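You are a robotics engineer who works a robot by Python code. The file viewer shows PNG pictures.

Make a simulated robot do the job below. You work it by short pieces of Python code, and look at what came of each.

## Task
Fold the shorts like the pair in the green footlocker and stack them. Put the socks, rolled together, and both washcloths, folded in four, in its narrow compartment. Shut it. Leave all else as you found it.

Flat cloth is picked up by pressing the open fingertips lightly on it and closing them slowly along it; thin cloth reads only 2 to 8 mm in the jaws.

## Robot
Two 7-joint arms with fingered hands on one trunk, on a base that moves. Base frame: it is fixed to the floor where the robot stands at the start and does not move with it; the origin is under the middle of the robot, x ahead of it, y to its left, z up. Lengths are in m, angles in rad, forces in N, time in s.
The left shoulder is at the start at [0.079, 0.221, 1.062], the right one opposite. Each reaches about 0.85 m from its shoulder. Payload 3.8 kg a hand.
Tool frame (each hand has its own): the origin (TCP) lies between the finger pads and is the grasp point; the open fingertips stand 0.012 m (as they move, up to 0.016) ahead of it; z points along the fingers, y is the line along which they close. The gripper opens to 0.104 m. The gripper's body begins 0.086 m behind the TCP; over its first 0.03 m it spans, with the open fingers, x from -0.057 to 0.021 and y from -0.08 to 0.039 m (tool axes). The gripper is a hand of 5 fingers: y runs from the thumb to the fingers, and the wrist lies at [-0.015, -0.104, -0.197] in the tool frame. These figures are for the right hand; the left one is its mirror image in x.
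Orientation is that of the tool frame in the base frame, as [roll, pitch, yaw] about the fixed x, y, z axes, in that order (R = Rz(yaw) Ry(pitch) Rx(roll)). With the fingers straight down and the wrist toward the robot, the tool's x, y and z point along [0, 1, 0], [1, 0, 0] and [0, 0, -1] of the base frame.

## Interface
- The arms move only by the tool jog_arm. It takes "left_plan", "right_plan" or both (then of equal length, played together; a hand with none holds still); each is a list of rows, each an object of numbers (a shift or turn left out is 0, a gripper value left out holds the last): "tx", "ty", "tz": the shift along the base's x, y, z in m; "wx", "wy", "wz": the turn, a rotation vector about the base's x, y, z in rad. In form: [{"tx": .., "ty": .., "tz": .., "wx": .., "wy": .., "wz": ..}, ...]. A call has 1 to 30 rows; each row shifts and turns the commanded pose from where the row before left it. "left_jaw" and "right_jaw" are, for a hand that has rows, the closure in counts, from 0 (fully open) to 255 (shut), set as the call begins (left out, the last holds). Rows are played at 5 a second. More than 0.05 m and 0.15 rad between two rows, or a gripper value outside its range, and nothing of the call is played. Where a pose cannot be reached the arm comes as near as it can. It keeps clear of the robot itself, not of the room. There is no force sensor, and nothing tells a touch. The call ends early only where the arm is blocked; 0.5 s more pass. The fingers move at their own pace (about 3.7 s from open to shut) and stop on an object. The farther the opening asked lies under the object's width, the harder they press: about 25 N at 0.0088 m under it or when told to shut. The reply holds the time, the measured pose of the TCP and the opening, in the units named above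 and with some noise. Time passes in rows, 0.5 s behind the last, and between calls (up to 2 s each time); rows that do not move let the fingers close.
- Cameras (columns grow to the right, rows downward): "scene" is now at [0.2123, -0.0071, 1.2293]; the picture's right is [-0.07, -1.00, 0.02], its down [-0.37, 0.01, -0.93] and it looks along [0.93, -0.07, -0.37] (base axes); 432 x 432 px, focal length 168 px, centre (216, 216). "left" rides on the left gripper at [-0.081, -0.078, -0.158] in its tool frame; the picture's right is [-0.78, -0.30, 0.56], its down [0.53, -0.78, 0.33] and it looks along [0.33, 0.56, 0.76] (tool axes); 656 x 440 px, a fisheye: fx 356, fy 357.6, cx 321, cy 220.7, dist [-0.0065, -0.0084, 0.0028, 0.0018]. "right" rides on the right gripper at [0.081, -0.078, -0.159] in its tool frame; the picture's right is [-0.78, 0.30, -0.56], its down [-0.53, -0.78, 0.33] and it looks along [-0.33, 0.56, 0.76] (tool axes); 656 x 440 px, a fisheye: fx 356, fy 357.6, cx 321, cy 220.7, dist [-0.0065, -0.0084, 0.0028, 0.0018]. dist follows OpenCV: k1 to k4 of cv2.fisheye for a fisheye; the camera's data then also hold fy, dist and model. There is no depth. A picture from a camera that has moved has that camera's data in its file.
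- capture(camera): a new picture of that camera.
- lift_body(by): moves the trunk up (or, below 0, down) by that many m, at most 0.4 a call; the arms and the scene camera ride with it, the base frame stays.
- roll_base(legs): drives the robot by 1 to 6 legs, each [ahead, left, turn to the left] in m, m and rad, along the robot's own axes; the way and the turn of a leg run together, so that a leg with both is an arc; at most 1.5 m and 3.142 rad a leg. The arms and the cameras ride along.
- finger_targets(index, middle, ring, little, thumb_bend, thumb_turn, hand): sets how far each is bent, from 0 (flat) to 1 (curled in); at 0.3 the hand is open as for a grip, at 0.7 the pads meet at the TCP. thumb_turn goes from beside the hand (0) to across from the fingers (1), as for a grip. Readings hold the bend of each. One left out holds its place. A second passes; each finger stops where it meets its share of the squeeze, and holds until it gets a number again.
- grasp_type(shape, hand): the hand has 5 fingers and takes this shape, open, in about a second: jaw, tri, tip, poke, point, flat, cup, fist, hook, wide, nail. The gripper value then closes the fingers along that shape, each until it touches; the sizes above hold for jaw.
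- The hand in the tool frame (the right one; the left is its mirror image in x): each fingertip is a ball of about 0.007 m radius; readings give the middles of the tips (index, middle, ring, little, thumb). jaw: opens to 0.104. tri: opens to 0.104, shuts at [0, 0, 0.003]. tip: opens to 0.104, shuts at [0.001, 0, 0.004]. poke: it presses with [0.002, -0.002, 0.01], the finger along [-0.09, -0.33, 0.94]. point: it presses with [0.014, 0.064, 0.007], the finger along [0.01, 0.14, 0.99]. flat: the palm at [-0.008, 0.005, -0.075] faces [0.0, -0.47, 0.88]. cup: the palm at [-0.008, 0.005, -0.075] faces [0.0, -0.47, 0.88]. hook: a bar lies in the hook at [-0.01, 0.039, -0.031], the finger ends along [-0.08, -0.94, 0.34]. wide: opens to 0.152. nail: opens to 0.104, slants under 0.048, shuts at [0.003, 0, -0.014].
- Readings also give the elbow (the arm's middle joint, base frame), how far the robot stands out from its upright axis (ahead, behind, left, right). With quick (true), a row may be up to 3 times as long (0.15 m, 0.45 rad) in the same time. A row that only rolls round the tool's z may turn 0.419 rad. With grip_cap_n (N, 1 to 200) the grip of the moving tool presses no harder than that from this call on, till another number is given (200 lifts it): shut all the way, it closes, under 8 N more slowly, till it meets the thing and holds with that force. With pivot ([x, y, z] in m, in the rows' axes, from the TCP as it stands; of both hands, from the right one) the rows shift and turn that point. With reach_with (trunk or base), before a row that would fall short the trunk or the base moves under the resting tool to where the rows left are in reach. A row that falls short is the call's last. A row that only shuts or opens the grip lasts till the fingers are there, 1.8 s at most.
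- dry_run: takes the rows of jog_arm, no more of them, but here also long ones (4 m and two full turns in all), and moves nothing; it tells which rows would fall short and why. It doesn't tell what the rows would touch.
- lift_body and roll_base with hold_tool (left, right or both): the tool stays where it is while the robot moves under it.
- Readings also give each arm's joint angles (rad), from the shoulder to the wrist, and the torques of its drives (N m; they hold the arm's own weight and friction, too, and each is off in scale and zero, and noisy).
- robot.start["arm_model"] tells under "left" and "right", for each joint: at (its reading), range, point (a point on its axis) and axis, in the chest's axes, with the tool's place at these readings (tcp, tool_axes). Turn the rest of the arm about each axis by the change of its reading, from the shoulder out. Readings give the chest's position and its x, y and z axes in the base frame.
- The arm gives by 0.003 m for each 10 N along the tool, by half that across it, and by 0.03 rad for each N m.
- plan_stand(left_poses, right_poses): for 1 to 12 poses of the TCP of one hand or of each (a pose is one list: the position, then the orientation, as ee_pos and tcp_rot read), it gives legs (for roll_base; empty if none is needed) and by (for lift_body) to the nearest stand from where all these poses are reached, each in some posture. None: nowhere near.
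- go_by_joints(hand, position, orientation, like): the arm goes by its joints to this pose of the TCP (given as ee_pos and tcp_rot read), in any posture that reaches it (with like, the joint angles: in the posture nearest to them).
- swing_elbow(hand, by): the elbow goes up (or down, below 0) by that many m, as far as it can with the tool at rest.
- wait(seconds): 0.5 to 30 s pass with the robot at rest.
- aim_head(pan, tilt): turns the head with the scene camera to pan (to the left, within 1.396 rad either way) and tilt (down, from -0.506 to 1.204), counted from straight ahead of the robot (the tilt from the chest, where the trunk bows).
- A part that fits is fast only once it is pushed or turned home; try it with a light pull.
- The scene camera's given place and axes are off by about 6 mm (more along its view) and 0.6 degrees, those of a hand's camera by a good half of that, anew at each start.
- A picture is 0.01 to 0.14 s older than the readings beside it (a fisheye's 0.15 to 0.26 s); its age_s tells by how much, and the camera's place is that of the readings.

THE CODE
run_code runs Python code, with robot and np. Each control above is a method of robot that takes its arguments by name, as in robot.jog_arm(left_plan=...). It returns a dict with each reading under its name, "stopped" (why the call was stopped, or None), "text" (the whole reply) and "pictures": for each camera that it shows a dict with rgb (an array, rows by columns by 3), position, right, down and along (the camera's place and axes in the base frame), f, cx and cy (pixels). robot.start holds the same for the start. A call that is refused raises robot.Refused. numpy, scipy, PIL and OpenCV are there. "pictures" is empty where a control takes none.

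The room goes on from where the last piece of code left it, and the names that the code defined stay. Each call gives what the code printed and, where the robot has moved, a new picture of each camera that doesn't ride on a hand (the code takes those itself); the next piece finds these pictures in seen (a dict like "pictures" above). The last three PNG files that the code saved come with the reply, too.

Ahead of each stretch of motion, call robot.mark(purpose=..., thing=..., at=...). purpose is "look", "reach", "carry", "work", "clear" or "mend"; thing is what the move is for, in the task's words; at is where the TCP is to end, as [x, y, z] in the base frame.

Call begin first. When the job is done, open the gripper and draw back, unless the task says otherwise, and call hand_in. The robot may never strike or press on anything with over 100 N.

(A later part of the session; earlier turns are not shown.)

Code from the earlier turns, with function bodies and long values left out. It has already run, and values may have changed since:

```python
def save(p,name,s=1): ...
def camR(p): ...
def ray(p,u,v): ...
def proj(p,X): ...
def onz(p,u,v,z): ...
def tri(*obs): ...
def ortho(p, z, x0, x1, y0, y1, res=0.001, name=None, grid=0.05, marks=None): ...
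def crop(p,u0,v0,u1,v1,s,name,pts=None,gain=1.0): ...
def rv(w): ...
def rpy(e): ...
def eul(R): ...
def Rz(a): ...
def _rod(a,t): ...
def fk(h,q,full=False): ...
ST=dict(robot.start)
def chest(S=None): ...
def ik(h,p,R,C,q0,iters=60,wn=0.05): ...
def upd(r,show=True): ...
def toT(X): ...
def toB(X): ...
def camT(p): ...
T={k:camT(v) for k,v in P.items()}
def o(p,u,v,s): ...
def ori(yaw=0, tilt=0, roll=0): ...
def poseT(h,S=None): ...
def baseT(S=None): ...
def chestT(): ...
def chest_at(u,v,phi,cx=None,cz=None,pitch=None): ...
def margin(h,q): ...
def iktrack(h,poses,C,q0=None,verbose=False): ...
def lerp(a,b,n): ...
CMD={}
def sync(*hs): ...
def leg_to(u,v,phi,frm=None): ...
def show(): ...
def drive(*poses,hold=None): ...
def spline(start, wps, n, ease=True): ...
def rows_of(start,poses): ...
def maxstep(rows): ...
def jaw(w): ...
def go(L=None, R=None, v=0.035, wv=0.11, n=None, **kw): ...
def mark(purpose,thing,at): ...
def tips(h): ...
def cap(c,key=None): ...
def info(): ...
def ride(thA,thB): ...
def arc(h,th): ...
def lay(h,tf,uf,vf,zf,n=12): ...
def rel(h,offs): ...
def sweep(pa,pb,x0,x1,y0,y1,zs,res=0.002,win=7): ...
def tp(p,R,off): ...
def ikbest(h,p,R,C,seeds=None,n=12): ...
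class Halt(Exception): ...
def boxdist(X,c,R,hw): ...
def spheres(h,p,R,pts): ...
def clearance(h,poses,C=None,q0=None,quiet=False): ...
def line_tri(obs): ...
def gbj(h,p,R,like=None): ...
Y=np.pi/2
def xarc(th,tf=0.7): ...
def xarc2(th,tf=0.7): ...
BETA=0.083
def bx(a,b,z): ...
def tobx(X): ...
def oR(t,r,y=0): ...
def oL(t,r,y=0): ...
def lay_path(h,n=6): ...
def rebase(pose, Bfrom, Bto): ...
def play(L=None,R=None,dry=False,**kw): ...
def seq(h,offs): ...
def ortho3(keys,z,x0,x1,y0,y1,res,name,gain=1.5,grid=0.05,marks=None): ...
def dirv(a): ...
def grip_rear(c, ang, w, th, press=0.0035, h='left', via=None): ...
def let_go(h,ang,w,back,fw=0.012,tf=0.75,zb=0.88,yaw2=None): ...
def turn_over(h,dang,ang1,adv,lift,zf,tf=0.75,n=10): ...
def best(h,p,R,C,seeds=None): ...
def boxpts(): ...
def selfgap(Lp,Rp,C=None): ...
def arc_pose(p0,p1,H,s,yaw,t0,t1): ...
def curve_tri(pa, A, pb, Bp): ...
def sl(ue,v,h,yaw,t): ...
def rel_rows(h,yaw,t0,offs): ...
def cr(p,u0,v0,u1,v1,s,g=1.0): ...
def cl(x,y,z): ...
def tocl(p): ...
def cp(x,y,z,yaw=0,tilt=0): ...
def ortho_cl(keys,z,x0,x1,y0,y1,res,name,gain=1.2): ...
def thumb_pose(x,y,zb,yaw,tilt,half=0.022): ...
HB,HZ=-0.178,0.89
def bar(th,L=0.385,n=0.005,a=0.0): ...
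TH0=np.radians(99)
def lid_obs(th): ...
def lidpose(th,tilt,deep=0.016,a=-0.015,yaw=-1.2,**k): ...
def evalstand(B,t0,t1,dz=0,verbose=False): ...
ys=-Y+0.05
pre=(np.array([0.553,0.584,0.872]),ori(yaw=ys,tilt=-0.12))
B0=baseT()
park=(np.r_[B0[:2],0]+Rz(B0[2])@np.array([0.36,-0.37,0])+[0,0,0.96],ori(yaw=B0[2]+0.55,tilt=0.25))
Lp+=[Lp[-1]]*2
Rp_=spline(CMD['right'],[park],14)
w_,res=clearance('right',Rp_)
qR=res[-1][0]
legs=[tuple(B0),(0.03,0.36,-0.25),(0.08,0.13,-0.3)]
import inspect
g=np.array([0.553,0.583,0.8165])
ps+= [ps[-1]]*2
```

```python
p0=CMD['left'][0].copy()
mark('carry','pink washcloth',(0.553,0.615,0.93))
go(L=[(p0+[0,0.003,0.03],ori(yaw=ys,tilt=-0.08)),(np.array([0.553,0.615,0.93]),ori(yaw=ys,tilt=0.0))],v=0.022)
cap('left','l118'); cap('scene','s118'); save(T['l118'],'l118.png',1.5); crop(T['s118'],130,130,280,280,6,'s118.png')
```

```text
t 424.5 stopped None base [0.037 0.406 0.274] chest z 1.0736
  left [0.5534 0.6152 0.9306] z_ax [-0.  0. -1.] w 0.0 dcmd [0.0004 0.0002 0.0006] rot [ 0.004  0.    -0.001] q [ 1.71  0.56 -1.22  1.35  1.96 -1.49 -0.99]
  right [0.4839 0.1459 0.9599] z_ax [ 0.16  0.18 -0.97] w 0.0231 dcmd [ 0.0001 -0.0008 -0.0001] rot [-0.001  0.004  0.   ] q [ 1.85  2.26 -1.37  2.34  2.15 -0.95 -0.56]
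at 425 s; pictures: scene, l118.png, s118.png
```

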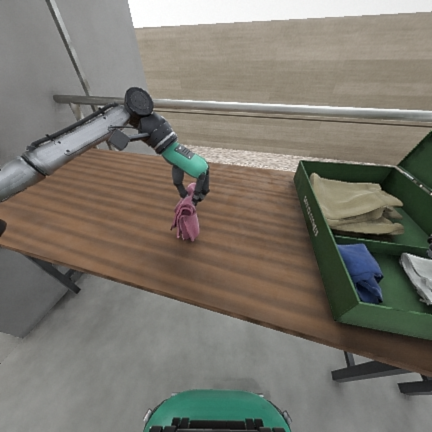

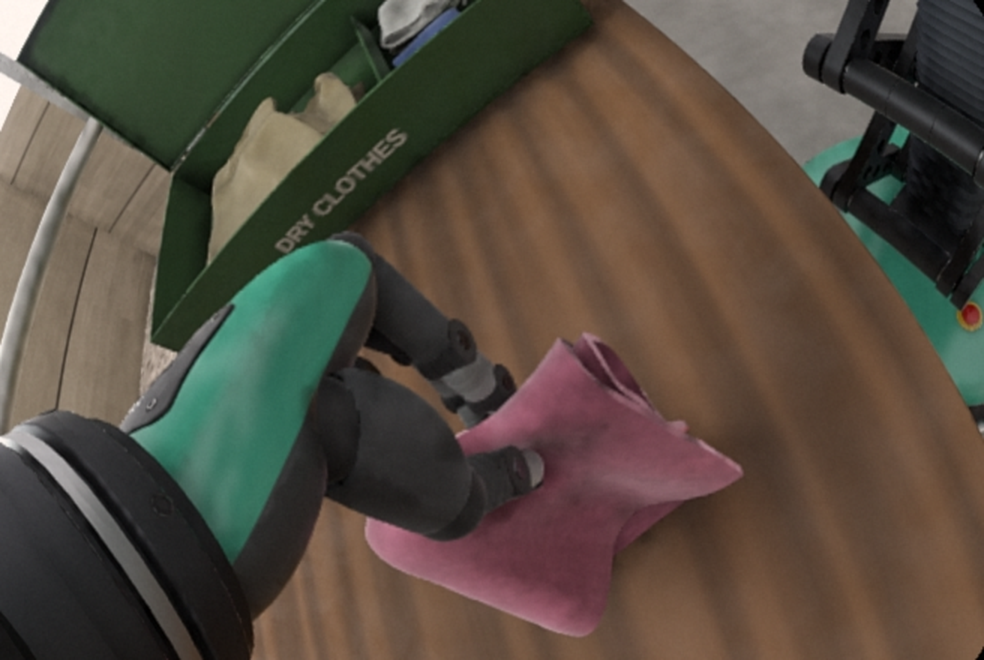

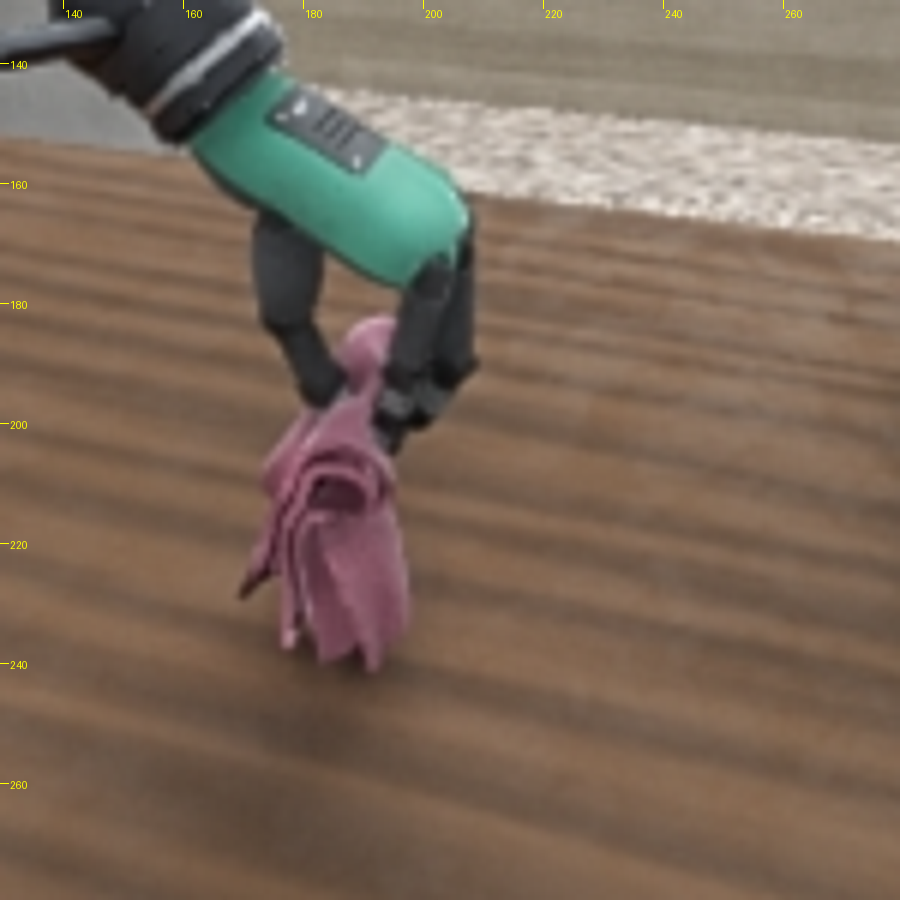

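```python
B0=tuple(baseT()); B1=(0.03,0.36,-0.25); B2=(0.08,0.13,-0.3)
yp=-Y+BETA
dz=0.1
def Cz(B,dz):
    C=chest_at(*B); return (C[0]+[0,0,dz],C[1])
above=(bx(-0.19,-0.03,1.03),ori(yaw=yp,tilt=0.0))
ride=rebase(above,B2,B0); print('ride',ride[0])
Lc=(CMD['left'][0]+[0,0,dz],CMD['left'][1]); Rc=(CMD['right'][0]+[0,0,dz],CMD['right'][1])
ps=lerp(Lc,ride,8)
w,res=clearance('left',ps,Cz(B0,dz)); qL=res[-1][0]
print(selfgap(ps,[Rc]*8,Cz(B0,dz)))
for Ba,Bb in ((B0,B1),(B1,B2)):
    for s in np.linspace(0.25,1,4):
        B=tuple(np.array(Ba)+(np.array(Bb)-np.array(Ba))*s)
        pl=rebase(ride,B0,B); pr=rebase(Rc,B0,B); print(np.round(B,2),pl[0].round(3),pr[0].round(3))
        clearance('left',[pl],Cz(B,dz),qL); clearance('right',[pr],Cz(B,dz))
# placing
wp=[(bx(-0.19,-0.035,0.96),ori(yaw=yp,tilt=0.0)),(bx(-0.19,-0.06,0.915),ori(yaw=yp,tilt=0.05)),(bx(-0.19,-0.108,0.858),ori(yaw=yp,tilt=0.12))]
ps=spline(above,wp,12)
w,res=clearance('left',ps,Cz(B2,dz),qL); print(w)
for r in res[::3]: print(r[0].round(2),r[3][3].round(2))
print(evalstand(B2,0.65,0.9,dz,True))
```

```text
ride [0.44440947 0.59189022 1.03      ]
left near: {} ikerr 0.000 margin 0.36 qend [ 1.61  0.97 -1.16  2.15  1.63 -1.19 -0.03]
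(0.376, 7, 'tips', 'tips')
[0.04 0.39 0.14] [0.463 0.526 1.03 ] [0.444 0.079 1.06 ]
left near: {} ikerr 0.000 margin 0.36 qend [ 1.61  0.97 -1.15  2.15  1.63 -1.2  -0.03]
right near: {} ikerr 0.000 margin 0.17 qend [ 1.85  2.26 -1.38  2.35  2.14 -0.95 -0.55]
[0.03 0.38 0.01] [0.475 0.457 1.03 ] [0.398 0.017 1.06 ]
left near: {} ikerr 0.000 margin 0.36 qend [ 1.61  0.97 -1.15  2.15  1.63 -1.2  -0.03]
right near: {} ikerr 0.000 margin 0.17 qend [ 1.85  2.26 -1.38  2.35  2.14 -0.95 -0.55]
[ 0.03  0.37 -0.12] [0.479 0.388 1.03 ] [ 0.345 -0.039  1.06 ]
left near: {} ikerr 0.000 margin 0.36 qend [ 1.61  0.97 -1.15  2.15  1.63 -1.2  -0.03]
right near: {} ikerr 0.000 margin 0.17 qend [ 1.85  2.26 -1.38  2.35  2.14 -0.95 -0.55]
[ 0.03  0.36 -0.25] [0.476 0.318 1.03 ] [ 0.287 -0.088  1.06 ]
left near: {} ikerr 0.000 margin 0.36 qend [ 1.61  0.97 -1.15  2.15  1.63 -1.2  -0.03]
right near: {} ikerr 0.000 margin 0.17 qend [ 1.85  2.26 -1.38  2.35  2.14 -0.95 -0.55]
[ 0.04  0.3  -0.26] [0.488 0.255 1.03 ] [ 0.294 -0.148  1.06 ]
left near: {} ikerr 0.000 margin 0.36 qend [ 1.61  0.97 -1.15  2.15  1.63 -1.2  -0.03]
right near: {} ikerr 0.000 margin 0.17 qend [ 1.85  2.26 -1.38  2.35  2.14 -0.95 -0.55]
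[ 0.06  0.24 -0.28] [0.5   0.191 1.03 ] [ 0.301 -0.209  1.06 ]
left near: {} ikerr 0.000 margin 0.36 qend [ 1.61  0.97 -1.15  2.15  1.63 -1.2  -0.03]
right near: {} ikerr 0.000 margin 0.17 qend [ 1.85  2.26 -1.38  2.35  2.14 -0.95 -0.55]
[ 0.07  0.19 -0.29] [0.511 0.128 1.03 ] [ 0.308 -0.269  1.06 ]
left near: {} ikerr 0.000 margin 0.36 qend [ 1.61  0.97 -1.15  2.15  1.63 -1.2  -0.03]
right near: {} ikerr 0.000 margin 0.17 qend [ 1.85  2.26 -1.38  2.35  2.14 -0.95 -0.55]
[ 0.08  0.13 -0.3 ] [0.523 0.065 1.03 ] [ 0.315 -0.33   1.06 ]
left near: {} ikerr 0.000 margin 0.36 qend [ 1.61  0.97 -1.15  2.15  1.63 -1.2  -0.03]
right near: {} ikerr 0.000 margin 0.17 qend [ 1.85  2.26 -1.38  2.35  2.14 -0.95 -0.55]
left near: {'wallR': (0.047, 'knuckles'), 'lid': (0.051, 'knuckles')} ikerr 0.000 margin 0.35 qend [ 1.22  0.77 -1.28  1.97  1.19 -0.84 -0.08]
{'wall': (1.041, 'elbow'), 'table': (0.097, 'knuckles'), 'rail': (0.455, 'wrist'), 'wallL': (0.112, 'forearm'), 'wallR': (0.047, 'knuckles'), 'wallN': (0.075, 'knuckles'), 'wallF': (0.413, 'knuckles'), 'div': (0.08, 'knuckles'), 'lid': (0.051, 'knuckles')}
[ 1.59  0.98 -1.16  2.16  1.61 -1.18 -0.04] [0.46 0.48 1.13]
[ 1.5   0.98 -1.19  2.17  1.52 -1.11 -0.05] [0.46 0.48 1.12]
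[ 1.35  0.92 -1.26  2.11  1.35 -0.96 -0.06] [0.46 0.47 1.08]
[ 1.26  0.81 -1.28  2.01  1.23 -0.86 -0.07] [0.46 0.45 1.05]
99 [ 1.85  0.32 -1.03  1.2   1.47 -0.8  -0.08] [0.51 0.3  1.19] 0.0
90 [ 1.79  0.5  -0.96  1.39  1.5  -0.83 -0.07] [0.51 0.35 1.18] 0.0
81 [ 1.71  0.67 -0.88  1.55  1.57 -0.85 -0.1 ] [0.5  0.4  1.16] 0.0
72 [ 1.59  0.84 -0.79  1.68  1.68 -0.84 -0.18] [0.48 0.45 1.14] 0.0
63 [ 1.42  1.01 -0.67  1.77  1.83 -0.81 -0.31] [0.45 0.5  1.12] 0.0
54 [ 1.19  1.17 -0.53  1.84  2.03 -0.76 -0.51] [0.41 0.54 1.11] 0.0
45 [ 0.85  1.32 -0.32  1.86  2.32 -0.7  -0.81] [0.37 0.57 1.11] 0.0
36 [ 0.29  1.41  0.07  1.86  2.63 -0.68 -1.16] [0.34 0.59 1.12] 0.0
27 [ 0.07  1.25  0.26  1.81  2.56 -0.79 -1.27] [0.32 0.58 1.07] 0.0
18 [ 0.05  1.07  0.27  1.73  2.48 -0.91 -1.36] [0.3  0.57 1.03] 0.0
9 [ 0.08  0.92  0.24  1.61  2.42 -1.02 -1.48] [0.29 0.55 0.99] 0.0
0 [ 0.13  0.79  0.2   1.46  2.36 -1.12 -1.61] [0.29 0.52 0.96] 0.0
(array([0.381, 0.   , 0.236, 0.   , 0.683, 0.066]), array([ 0.1,  0.8,  0.2,  1.5,  2.4, -1.1, -1.6]))
at 425 s; pictures: none, as the robot has not moved
```

```python
mark('carry','pink washcloth',above[0])
r=robot.lift_body(by=0.1); upd(r,False); sync(); show(); print(r['text'][:300])
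print(chestT())
B0=tuple(baseT()); ride=rebase(above,B2,B0)
go(L=[ride],v=0.03,wv=0.08)
```

```text
t 426.8 stopped None base [0.037 0.406 0.274] chest z 1.1798
  left [0.5537 0.6156 1.0292] z_ax [-0.  0. -1.] w 0.0 dcmd [0. 0. 0.] rot [0. 0. 0.] q [ 1.33  0.3  -0.72  1.13  1.51 -1.77 -1.07]
  right [0.4848 0.1459 1.0587] z_ax [ 0.16  0.18 -0.97] w 0.0231 dcmd [0. 0. 0.] rot [0. 0. 0.] q [ 1.48  2.15 -1.28  2.27  2.19 -0.8  -0.59]
t: 426.8
left_ee_pos: [0.4374, 0.703, 1.0292]
left_tcp_rot: [-3.14, 0.0, 0.227]
left_gripper_width: 0.0
left_shape: jaw
left_bend: [0.69, 0.71, 0.72, 0.72, 0.62, 1.0]
left_fingertips: [[-0.0072, 0.0028, 0.0037], [0.0067, 0.003, 0.0053], [0.0284, -0.0005, 0.0007], [0.0425, 0.0017, -0.0121], [-0.0023,
(array([0.03985125, 0.40741612, 1.1798    ]), array([[ 9.56225626e-01, -2.72109985e-01,  1.07653889e-01],
       [ 2.70449724e-01,  9.62310322e-01,  3.02173816e-02],
       [-1.11800000e-01,  2.00000000e-04,  9.93700000e-01]]))
t 429.8 stopped None base [0.037 0.406 0.274] chest z 1.18
  left [0.444  0.5922 1.0311] z_ax [ 0.  0. -1.] w 0.0 dcmd [-0.0005  0.0003  0.0011] rot [ 0.001 -0.003 -0.002] q [ 0.99  0.63 -0.6   2.02  1.33 -1.58 -0.16]
  right [0.4837 0.1458 1.0597] z_ax [ 0.16  0.18 -0.97] w 0.0231 dcmd [-0.0011 -0.0001  0.001 ] rot [ 0.001 -0.002  0.001] q [ 1.48  2.15 -1.27  2.27  2.19 -0.8  -0.59]
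at 430 s; pictures: scene
```

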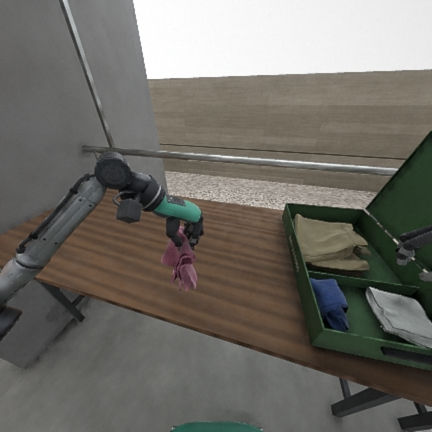

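```python
print(toT(ST['left_elbow']),toT(ST['right_elbow']))
Rc=CMD['right']; ride=CMD['left']
for Ba,Bb in ((B0,B1),(B1,B2)):
    for s in np.linspace(0.5,1,2):
        B=tuple(np.array(Ba)+(np.array(Bb)-np.array(Ba))*s)
        pl=rebase(ride,B0,B); pr=rebase(Rc,B0,B); print(np.round(B,2),pl[0].round(3),pr[0].round(3))
        w,_=clearance('left',[pl],Cz(B,0)); print({k:v for k,v in w.items() if v[0]<0.15}); w,_=clearance('right',[pr],Cz(B,0));print({k:v for k,v in w.items() if v[0]<0.15})
ps=spline(above,wp,12)
w,res=clearance('left',ps,Cz(B2,0)); print(w)
for r in res[::3]: print(r[0].round(2),r[3][3].round(2))
cap('left','l119'); save(T['l119'],'l119.png',1.5)
```

```text
[0.17153956 0.83892442 1.0379    ] [ 0.081972   -0.08049622  1.2109    ]
[0.03 0.38 0.01] [0.475 0.457 1.03 ] [0.399 0.016 1.059]
left near: {} ikerr 0.000 margin 0.44 qend [ 1.01  0.64 -0.62  2.01  1.34 -1.56 -0.15]
{}
right near: {} ikerr 0.000 margin 0.25 qend [ 1.5   2.14 -1.29  2.27  2.17 -0.81 -0.58]
{'lid': (0.09, 'knuckles')}
[ 0.03  0.36 -0.25] [0.476 0.318 1.03 ] [ 0.288 -0.089  1.059]
left near: {} ikerr 0.000 margin 0.44 qend [ 1.01  0.64 -0.62  2.01  1.34 -1.56 -0.15]
{}
right near: {} ikerr 0.000 margin 0.25 qend [ 1.5   2.14 -1.29  2.27  2.17 -0.81 -0.58]
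{'lid': (0.135, 'knuckles')}
[ 0.06  0.24 -0.28] [0.5   0.191 1.03 ] [ 0.301 -0.21   1.059]
left near: {} ikerr 0.000 margin 0.44 qend [ 1.01  0.64 -0.62  2.01  1.34 -1.56 -0.15]
{}
right near: {} ikerr 0.000 margin 0.25 qend [ 1.5   2.14 -1.29  2.27  2.17 -0.81 -0.58]
{'lid': (0.138, 'knuckles')}
[ 0.08  0.13 -0.3 ] [0.523 0.065 1.03 ] [ 0.315 -0.331  1.059]
left near: {} ikerr 0.000 margin 0.44 qend [ 1.01  0.64 -0.62  2.01  1.34 -1.56 -0.15]
{'wallL': (0.146, 'elbow'), 'wallN': (0.147, 'elbow'), 'lid': (0.147, 'knuckles')}
right near: {} ikerr 0.000 margin 0.25 qend [ 1.5   2.14 -1.29  2.27  2.17 -0.81 -0.58]
{}
left near: {'wallR': (0.047, 'knuckles'), 'lid': (0.051, 'knuckles')} ikerr 0.000 margin 0.46 qend [ 0.81  0.58 -0.91  1.81  1.12 -1.05 -0.32]
{'wall': (1.079, 'elbow'), 'table': (0.097, 'knuckles'), 'rail': (0.455, 'wrist'), 'wallL': (0.088, 'forearm'), 'wallR': (0.047, 'knuckles'), 'wallN': (0.075, 'knuckles'), 'wallF': (0.413, 'knuckles'), 'div': (0.08, 'knuckles'), 'lid': (0.051, 'knuckles')}
[ 0.99  0.65 -0.63  2.02  1.33 -1.55 -0.16] [0.43 0.43 1.04]
[ 0.94  0.71 -0.71  2.02  1.3  -1.42 -0.19] [0.42 0.44 1.03]
[ 0.85  0.68 -0.81  1.96  1.2  -1.23 -0.25] [0.4  0.44 1.01]
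[ 0.81  0.61 -0.88  1.85  1.13 -1.09 -0.3 ] [0.4  0.42 0.99]
at 431 s; pictures: l119.png
```

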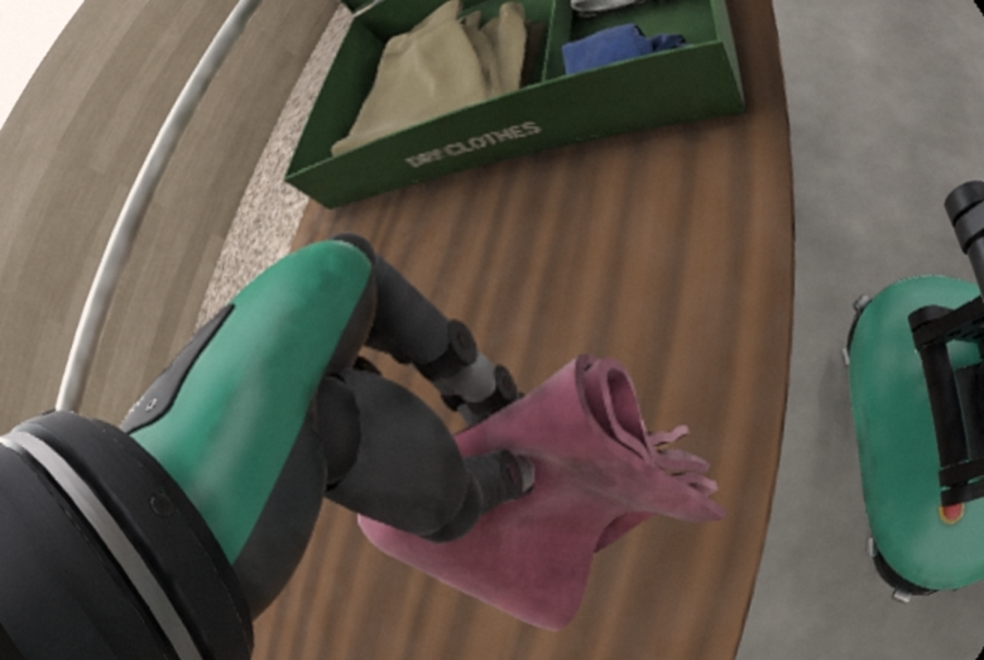

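```python
cap('scene','s119'); crop(T['s119'],130,190,250,310,7,'s119.png'); crop(T['l119'],220,200,520,440,3,'l119c.png')
```

```text
at 431 s; pictures: s119.png, l119c.png
```

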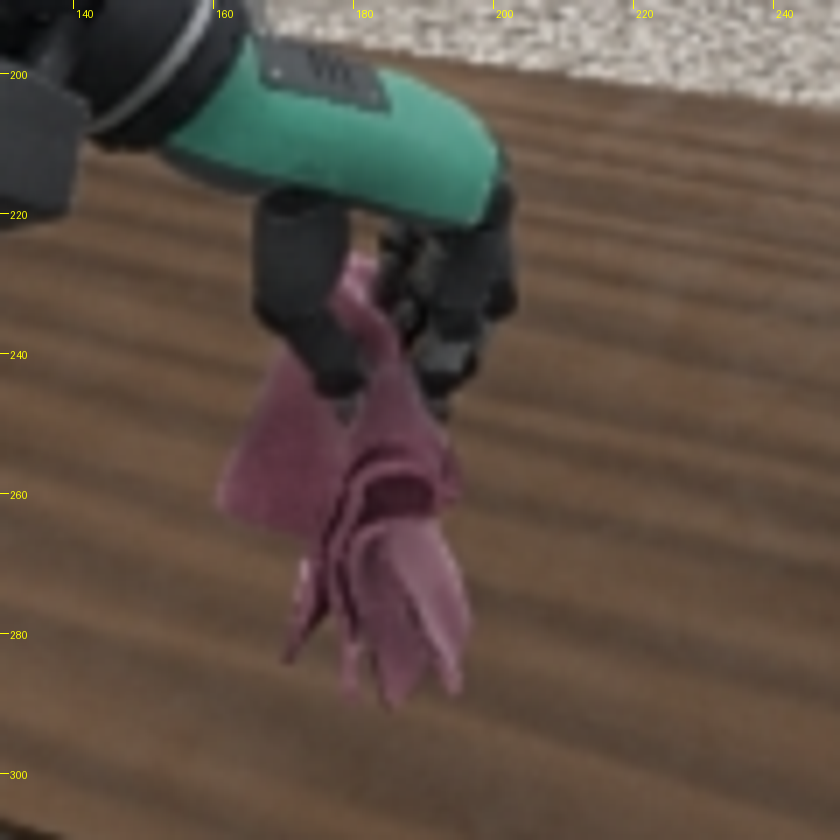

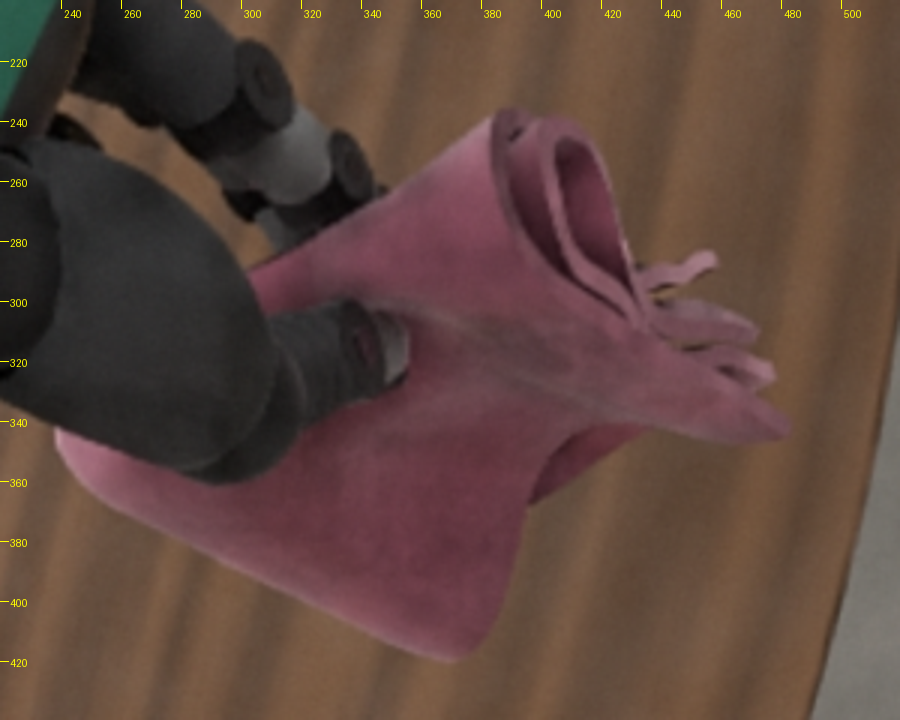

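```python
l,s=T['l119'],T['s119']; p,R=CMD['left']
for nm,a,b in [('c1',(484,344),(170.5,284)),('c2',(477,324),(179,290)),('c3',(472,312),(185,290.5)),('c4',(458,285),(194,288.5)),('far',(372,420),(161,260)),('spine near',(388,237),(186,254)),('spine far',(240,343),(181,227))]:
    X,e=tri((l,*a),(s,*b)); print(nm,X,e,'tool',(R.T@(X-p)).round(3))
```

```text
c1 [0.3655 0.6074 0.9778] [0.0002, 0.0002] tool [-0.053 -0.06   0.052]
c2 [0.3774 0.5957 0.9416] [0.0015, 0.0015] tool [-0.051 -0.044  0.088]
c3 [0.3862 0.5863 0.9286] [0.0004, 0.0004] tool [-0.05  -0.031  0.101]
c4 [0.401  0.5676 0.9238] [0.0014, 0.0014] tool [-0.049 -0.007  0.106]
far [0.4296 0.6734 0.9651] [0.0006, 0.0006] tool [ 0.038 -0.074  0.065]
spine near [0.3972 0.572  1.0587] [0.0039, 0.0039] tool [-0.05  -0.013 -0.029]
spine far [0.5044 0.6411 1.0287] [0.0007, 0.0007] tool [ 0.078 -0.002  0.001]
at 431 s; pictures: none, as the robot has not moved
```

```python
mark('carry','pink washcloth',above[0])
drive(B1,B2)
print(tobx(CMD['left'][0]))
cap('left','l120'); cap('scene','s120'); save(T['l120'],'l120.png',1.5); save(T['s120'],'s120.png',2)
```

```text
t 435.1 stopped None base [ 0.083  0.133 -0.3  ] chest z 1.1798
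  left [0.5233 0.0701 1.0313] z_ax [ 0. -0. -1.] w 0.0 dcmd [0. 0. 0.] rot [0. 0. 0.] q [ 1.    0.63 -0.6   2.02  1.33 -1.58 -0.16]
  right [ 0.3139 -0.3261  1.0602] z_ax [ 0.24  0.06 -0.97] w 0.0231 dcmd [0. 0. 0.] rot [0. 0. 0.] q [ 1.48  2.15 -1.27  2.27  2.19 -0.8  -0.59]
[-0.18949976 -0.02531183  1.0313    ]
at 436 s; pictures: scene, l120.png, s120.png
```

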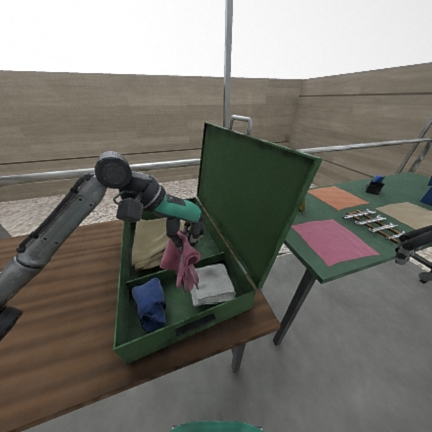

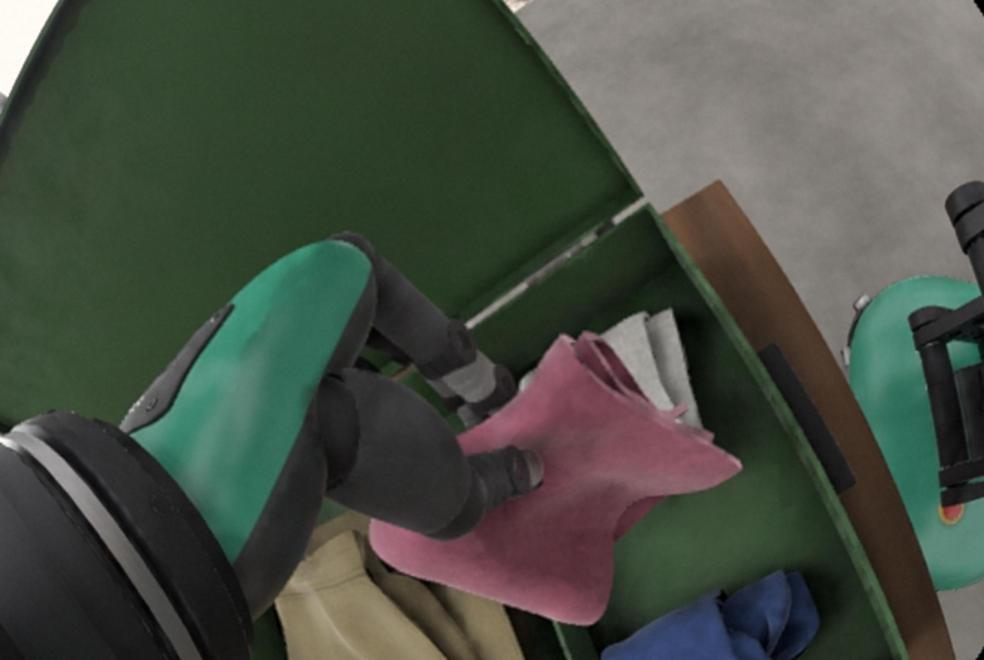

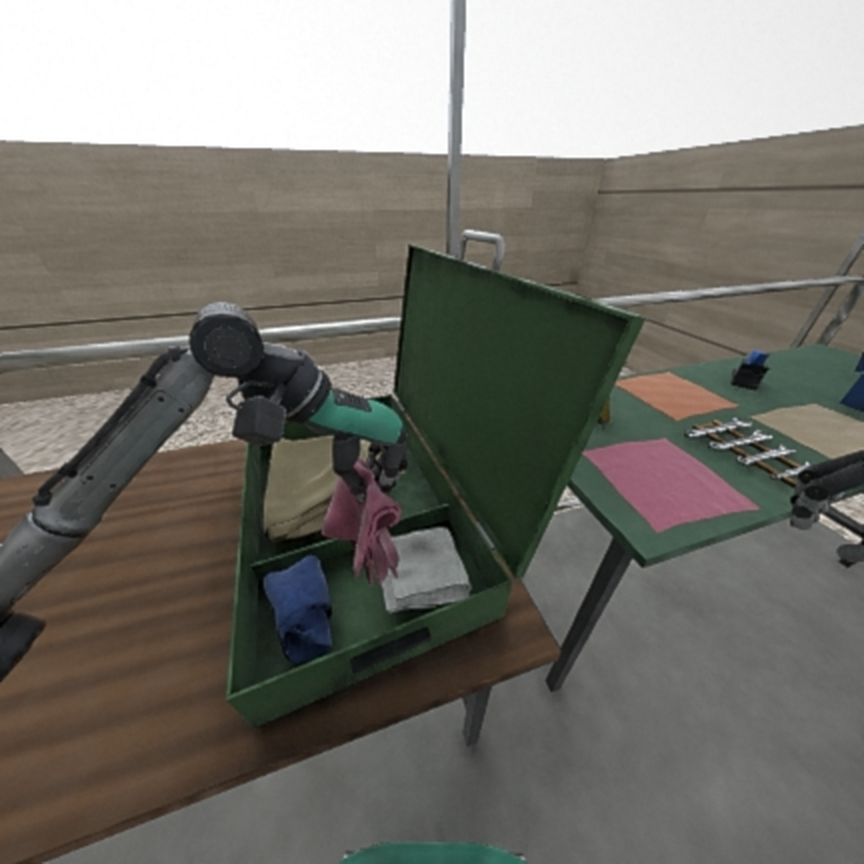

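```python
s=T['s120']
crop(s,105,215,290,375,5,'s120c.png',pts=boxpts(),gain=1.4)
crop(s,195,100,335,185,7,'s120h.png',pts=[bar(TH0,a=a) for a in (-0.05,0,0.05)]+[bx(a,HB+0.356*np.cos(TH0),HZ+0.356*np.sin(TH0)) for a in (-0.286,0,0.286)])
for uv in [(193,305),(234,299),(225,264),(192,268)]: print(tobx(onz(s,*uv,0.825)).round(3))
```

```text
[-0.227 -0.01   0.825]
[-0.256 -0.131  0.825]
[-0.126 -0.16   0.825]
[-0.098 -0.043  0.825]
at 436 s; pictures: s120c.png, s120h.png
```

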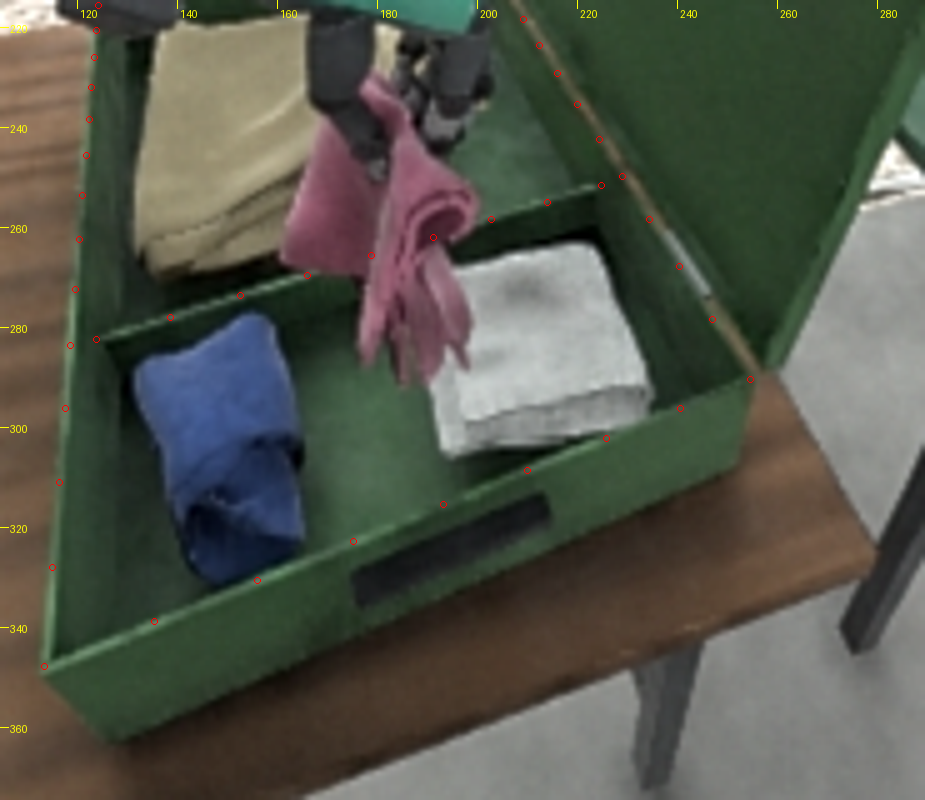

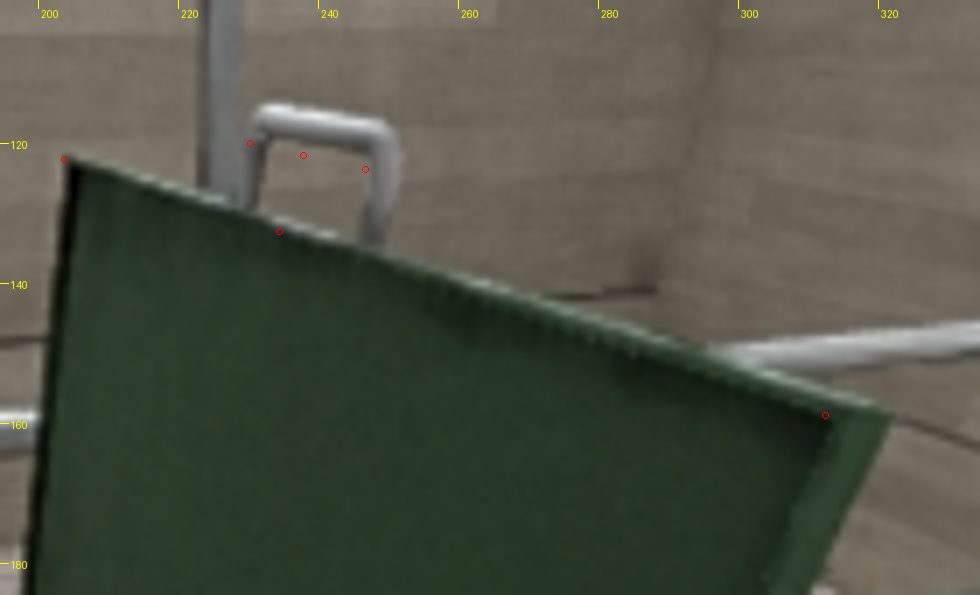

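```python
aP=-0.191
wp=[(bx(aP,-0.030,0.975),ori(yaw=yp,tilt=-0.05)),(bx(aP,-0.045,0.935),ori(yaw=yp,tilt=-0.05)),(bx(aP,-0.085,0.905),ori(yaw=yp,tilt=0.0))]
mark('carry','pink washcloth',bx(aP,-0.116,0.855))
go(L=wp,v=0.02)
cap('left','l121'); cap('scene','s121'); save(T['l121'],'l121.png',1.5); crop(T['s121'],105,215,290,375,5,'s121c.png',gain=1.4)
```

```text
t 438.9 stopped None base [ 0.083  0.133 -0.3  ] chest z 1.1798
  left [0.5269 0.0099 0.9051] z_ax [ 0.  0. -1.] w 0.0 dcmd [ 0.0002 -0.0006  0.0001] rot [ 0.002 -0.005  0.003] q [ 0.84  0.52 -0.79  1.87  1.07 -1.34 -0.24]
  right [ 0.3137 -0.3267  1.0599] z_ax [ 0.24  0.06 -0.97] w 0.0231 dcmd [-0.0001 -0.0006 -0.0003] rot [0.002 0.    0.   ] q [ 1.48  2.15 -1.27  2.27  2.19 -0.8  -0.59]
at 439 s; pictures: scene, l121.png, s121c.png
```

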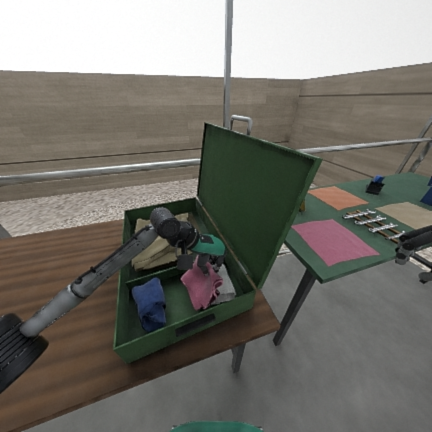

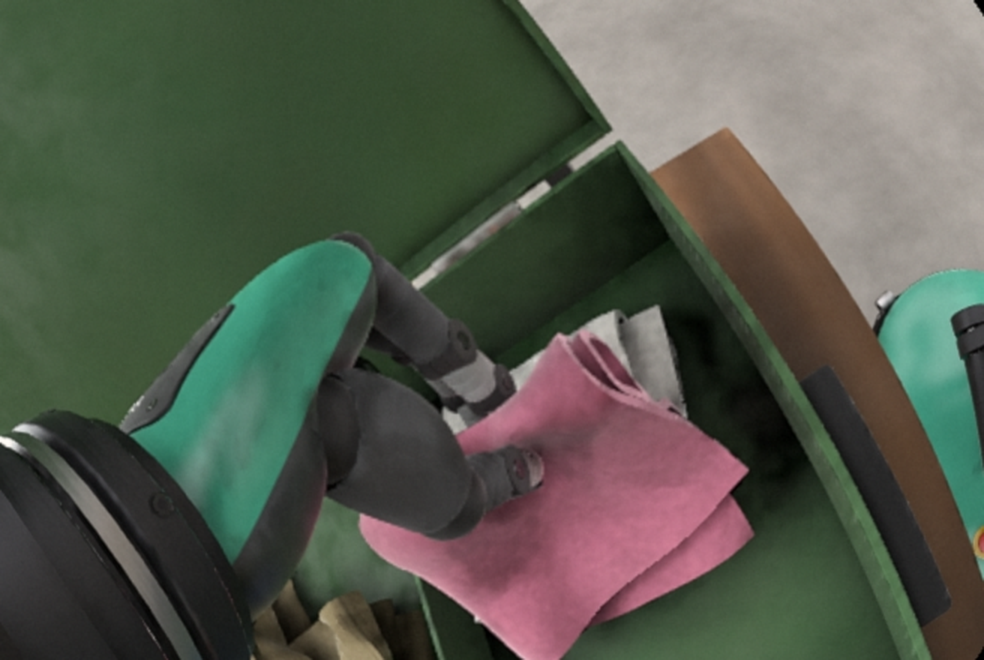

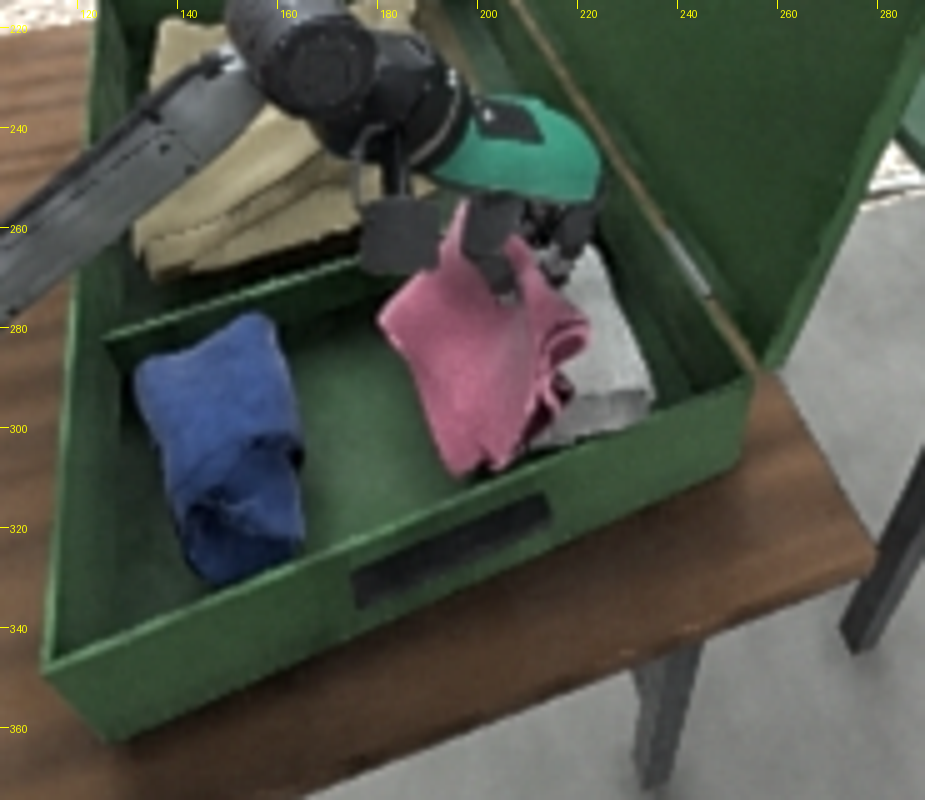

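```python
wp=[(bx(aP-0.001,-0.108,0.880),ori(yaw=yp,tilt=0.06)),(bx(aP-0.001,-0.117,0.856),ori(yaw=yp,tilt=0.1))]
go(L=wp,v=0.014)
info()
cap('left','l122'); cap('scene','s122'); save(T['l122'],'l122.png',1.5); crop(T['s122'],160,235,270,335,8,'s122c.png',gain=1.4)
```

```text
t 440.7 stopped None base [ 0.083  0.133 -0.3  ] chest z 1.1798
  left [ 0.528  -0.0219  0.8563] z_ax [ 0.01 -0.1  -1.  ] w 0.0 dcmd [-0.0003 -0.0004  0.0003] rot [ 0.002  0.002 -0.001] q [ 0.75  0.47 -0.82  1.78  1.03 -1.15 -0.34]
  right [ 0.3136 -0.3268  1.0599] z_ax [ 0.24  0.06 -0.97] w 0.0231 dcmd [-0.0002 -0.0007 -0.0003] rot [0.002 0.    0.   ] q [ 1.48  2.15 -1.27  2.27  2.19 -0.8  -0.59]
  left tq [10.19, 0.2, 3.73, 5.2, 0.11, 0.52, 0.05] bend [0.69, 0.7, 0.72, 0.72, 0.63, 1.0] tipz [0.8459 0.8442 0.8492 0.8614 0.8452]
  right tq [3.07, 0.46, 8.36, -1.98, 0.29, 1.07, 0.13] bend [0.61, 0.62, 0.61, 0.61, 0.61, 1.0] tipz [1.0539 1.0536 1.0562 1.0692 1.0453]
at 441 s; pictures: scene, l122.png, s122c.png
```

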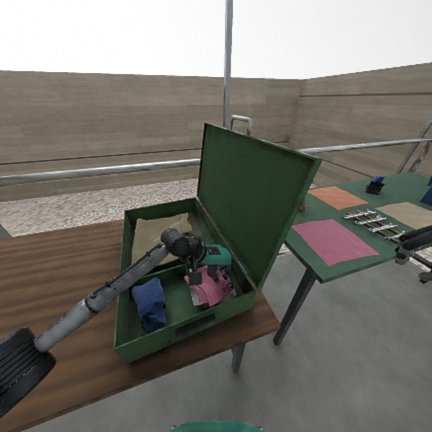

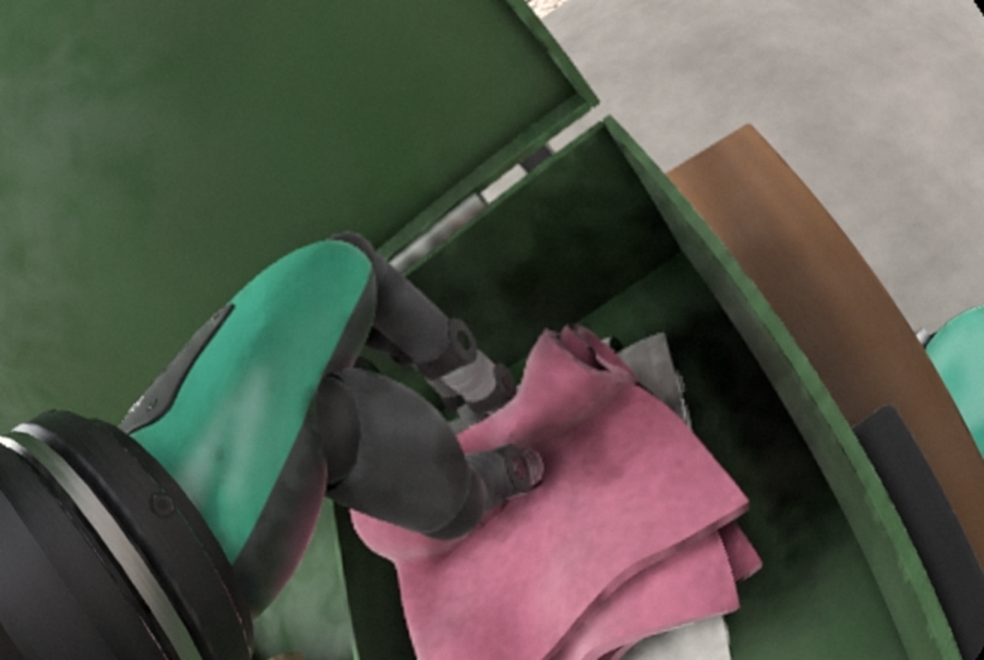

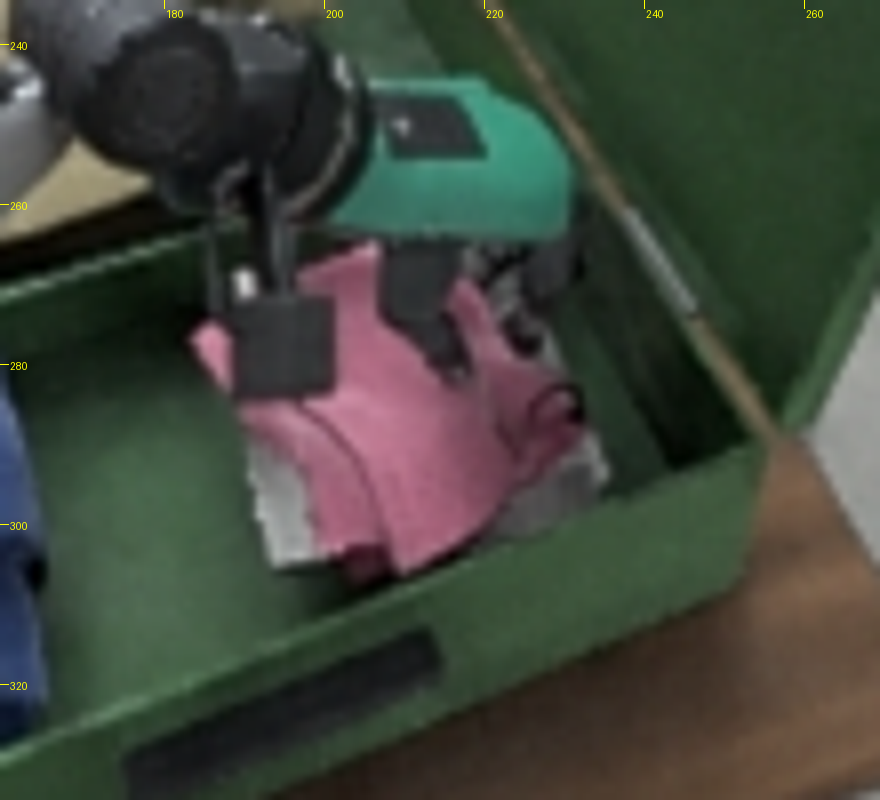

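```python
p0,R0=CMD['left']
mark('clear','pink washcloth',bx(-0.19,-0.085,0.97))
ps=[(p0,R0)]*4+[(p0+[0,0,0.004],R0),(p0+[0,0,0.012],R0)]+spline((p0+[0,0,0.012],R0),[(bx(-0.192,-0.115,0.91),ori(yaw=yp,tilt=0.12)),(bx(-0.19,-0.085,0.97),ori(yaw=yp+0.03,tilt=0.18))],6)
play(L=ps,lw=0.03)
cap('left','l123'); cap('scene','s123'); save(T['l123'],'l123.png',1.5); crop(T['s123'],160,235,270,335,8,'s123c.png',gain=1.4)
```

```text
Traceback (most recent call last):
  File "code195", line 4, in <module>
    play(L=ps,lw=0.03)
    ~~~~^^^^^^^^^^^^^^
  File "code57", line 10, in play
    return _play2(L=L,R=R,dry=dry,**kw)
  File "code43", line 34, in play
    r=_play(L=L,R=R,dry=dry,**kw)
  File "code12", line 53, in play
    r=robot.jog_arm(**a,**kw); upd(r,False)
Refused: row 8 steps farther than a row can; nothing moved
at 441 s; pictures: scene
```

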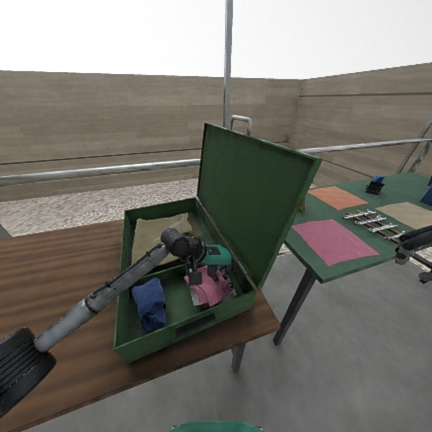

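```python
for r_ in rows_of(CMD['left'],ps): print({k:round(v,4) for k,v in r_.items()})
print(CMD['left'][0])
```

```text
{'tx': 0.0, 'ty': 0.0, 'tz': 0.0, 'wx': 0.0, 'wy': 0.0, 'wz': 0.0}
{'tx': 0.0, 'ty': 0.0, 'tz': 0.0, 'wx': 0.0, 'wy': 0.0, 'wz': 0.0}
{'tx': 0.0, 'ty': 0.0, 'tz': 0.0, 'wx': 0.0, 'wy': 0.0, 'wz': 0.0}
{'tx': 0.0, 'ty': 0.0, 'tz': 0.0, 'wx': 0.0, 'wy': 0.0, 'wz': 0.0}
{'tx': 0.0, 'ty': 0.0, 'tz': 0.004, 'wx': 0.0, 'wy': 0.0, 'wz': 0.0}
{'tx': 0.0, 'ty': 0.0, 'tz': 0.008, 'wx': 0.0, 'wy': 0.0, 'wz': 0.0}
{'tx': -0.0, 'ty': 0.0, 'tz': 0.0004, 'wx': -0.0074, 'wy': -0.0116, 'wz': -0.1553}
{'tx': -0.0, 'ty': 0.0001, 'tz': 0.0027, 'wx': -0.0136, 'wy': -0.0213, 'wz': -0.2848}
{'tx': -0.0001, 'ty': 0.0004, 'tz': 0.0093, 'wx': -0.0198, 'wy': -0.031, 'wz': -0.4143}
{'tx': -0.0002, 'ty': 0.0008, 'tz': 0.0171, 'wx': -0.0198, 'wy': -0.031, 'wz': -0.4143}
{'tx': -0.001, 'ty': 0.0051, 'tz': 0.0236, 'wx': -0.0272, 'wy': -0.0231, 'wz': -0.208}
{'tx': -0.0049, 'ty': 0.025, 'tz': 0.049, 'wx': -0.0402, 'wy': -0.0113, 'wz': 0.0209}
[ 0.52836082 -0.02151493  0.856     ]
at 441 s; pictures: none, as the robot has not moved
```

```python
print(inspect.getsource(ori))
import dis
names=set()
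for n,f in list(globals().items()):
    if inspect.isfunction(f):
        def walk(c):
            for i in dis.get_instructions(c):
                if i.opname=='LOAD_GLOBAL': names.add(i.argval)
            for k in c.co_consts:
                if inspect.iscode(k): walk(k)
        walk(f.__code__)
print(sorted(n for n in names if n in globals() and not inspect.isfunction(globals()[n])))
```

```text
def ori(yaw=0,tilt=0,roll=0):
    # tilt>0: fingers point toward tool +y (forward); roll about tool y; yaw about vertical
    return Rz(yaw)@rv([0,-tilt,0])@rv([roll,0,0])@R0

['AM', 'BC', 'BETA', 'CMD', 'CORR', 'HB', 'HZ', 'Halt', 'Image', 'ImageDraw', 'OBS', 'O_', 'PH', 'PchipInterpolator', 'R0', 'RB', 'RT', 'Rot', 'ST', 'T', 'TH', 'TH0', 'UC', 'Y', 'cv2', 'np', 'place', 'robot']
at 441 s; pictures: none, as the robot has not moved
```

```python
R0=np.array([[0,1,0],[1,0,0],[0,0,-1.]])
assert np.abs(ori(yaw=yp,tilt=0.1)-CMD['left'][1]).max()<1e-6
pc,Rc_=CMD['left']
mark('clear','pink washcloth',bx(-0.19,-0.085,0.97))
ps=[(pc,Rc_)]*4+[(pc+[0,0,0.004],Rc_),(pc+[0,0,0.012],Rc_)]+spline((pc+[0,0,0.012],Rc_),[(bx(-0.192,-0.115,0.91),ori(yaw=yp,tilt=0.12)),(bx(-0.19,-0.085,0.97),ori(yaw=yp+0.03,tilt=0.18))],6)
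print(maxstep(rows_of(CMD['left'],ps)))
play(L=ps,lw=0.03)
cap('left','l123'); cap('scene','s123'); save(T['l123'],'l123.png',1.5); crop(T['s123'],160,235,270,335,8,'s123c.png',gain=1.4)
```

```text
(np.float64(0.026273338122155536), np.float64(0.026455818714807594))
t 444.3 stopped None base [ 0.083  0.133 -0.3  ] chest z 1.1797
  left [0.5274 0.01   0.9699] z_ax [ 0.02 -0.17 -0.98] w 0.0294 dcmd [-0.0003 -0.0005 -0.0001] rot [ 0.004 -0.004  0.001] q [ 0.82  0.56 -0.66  1.99  1.16 -1.29 -0.21]
  right [ 0.3137 -0.3267  1.0599] z_ax [ 0.24  0.06 -0.97] w 0.0231 dcmd [-0.0001 -0.0006 -0.0003] rot [0.002 0.    0.   ] q [ 1.48  2.15 -1.27  2.27  2.19 -0.8  -0.59]
at 444 s; pictures: scene, l123.png, s123c.png
```

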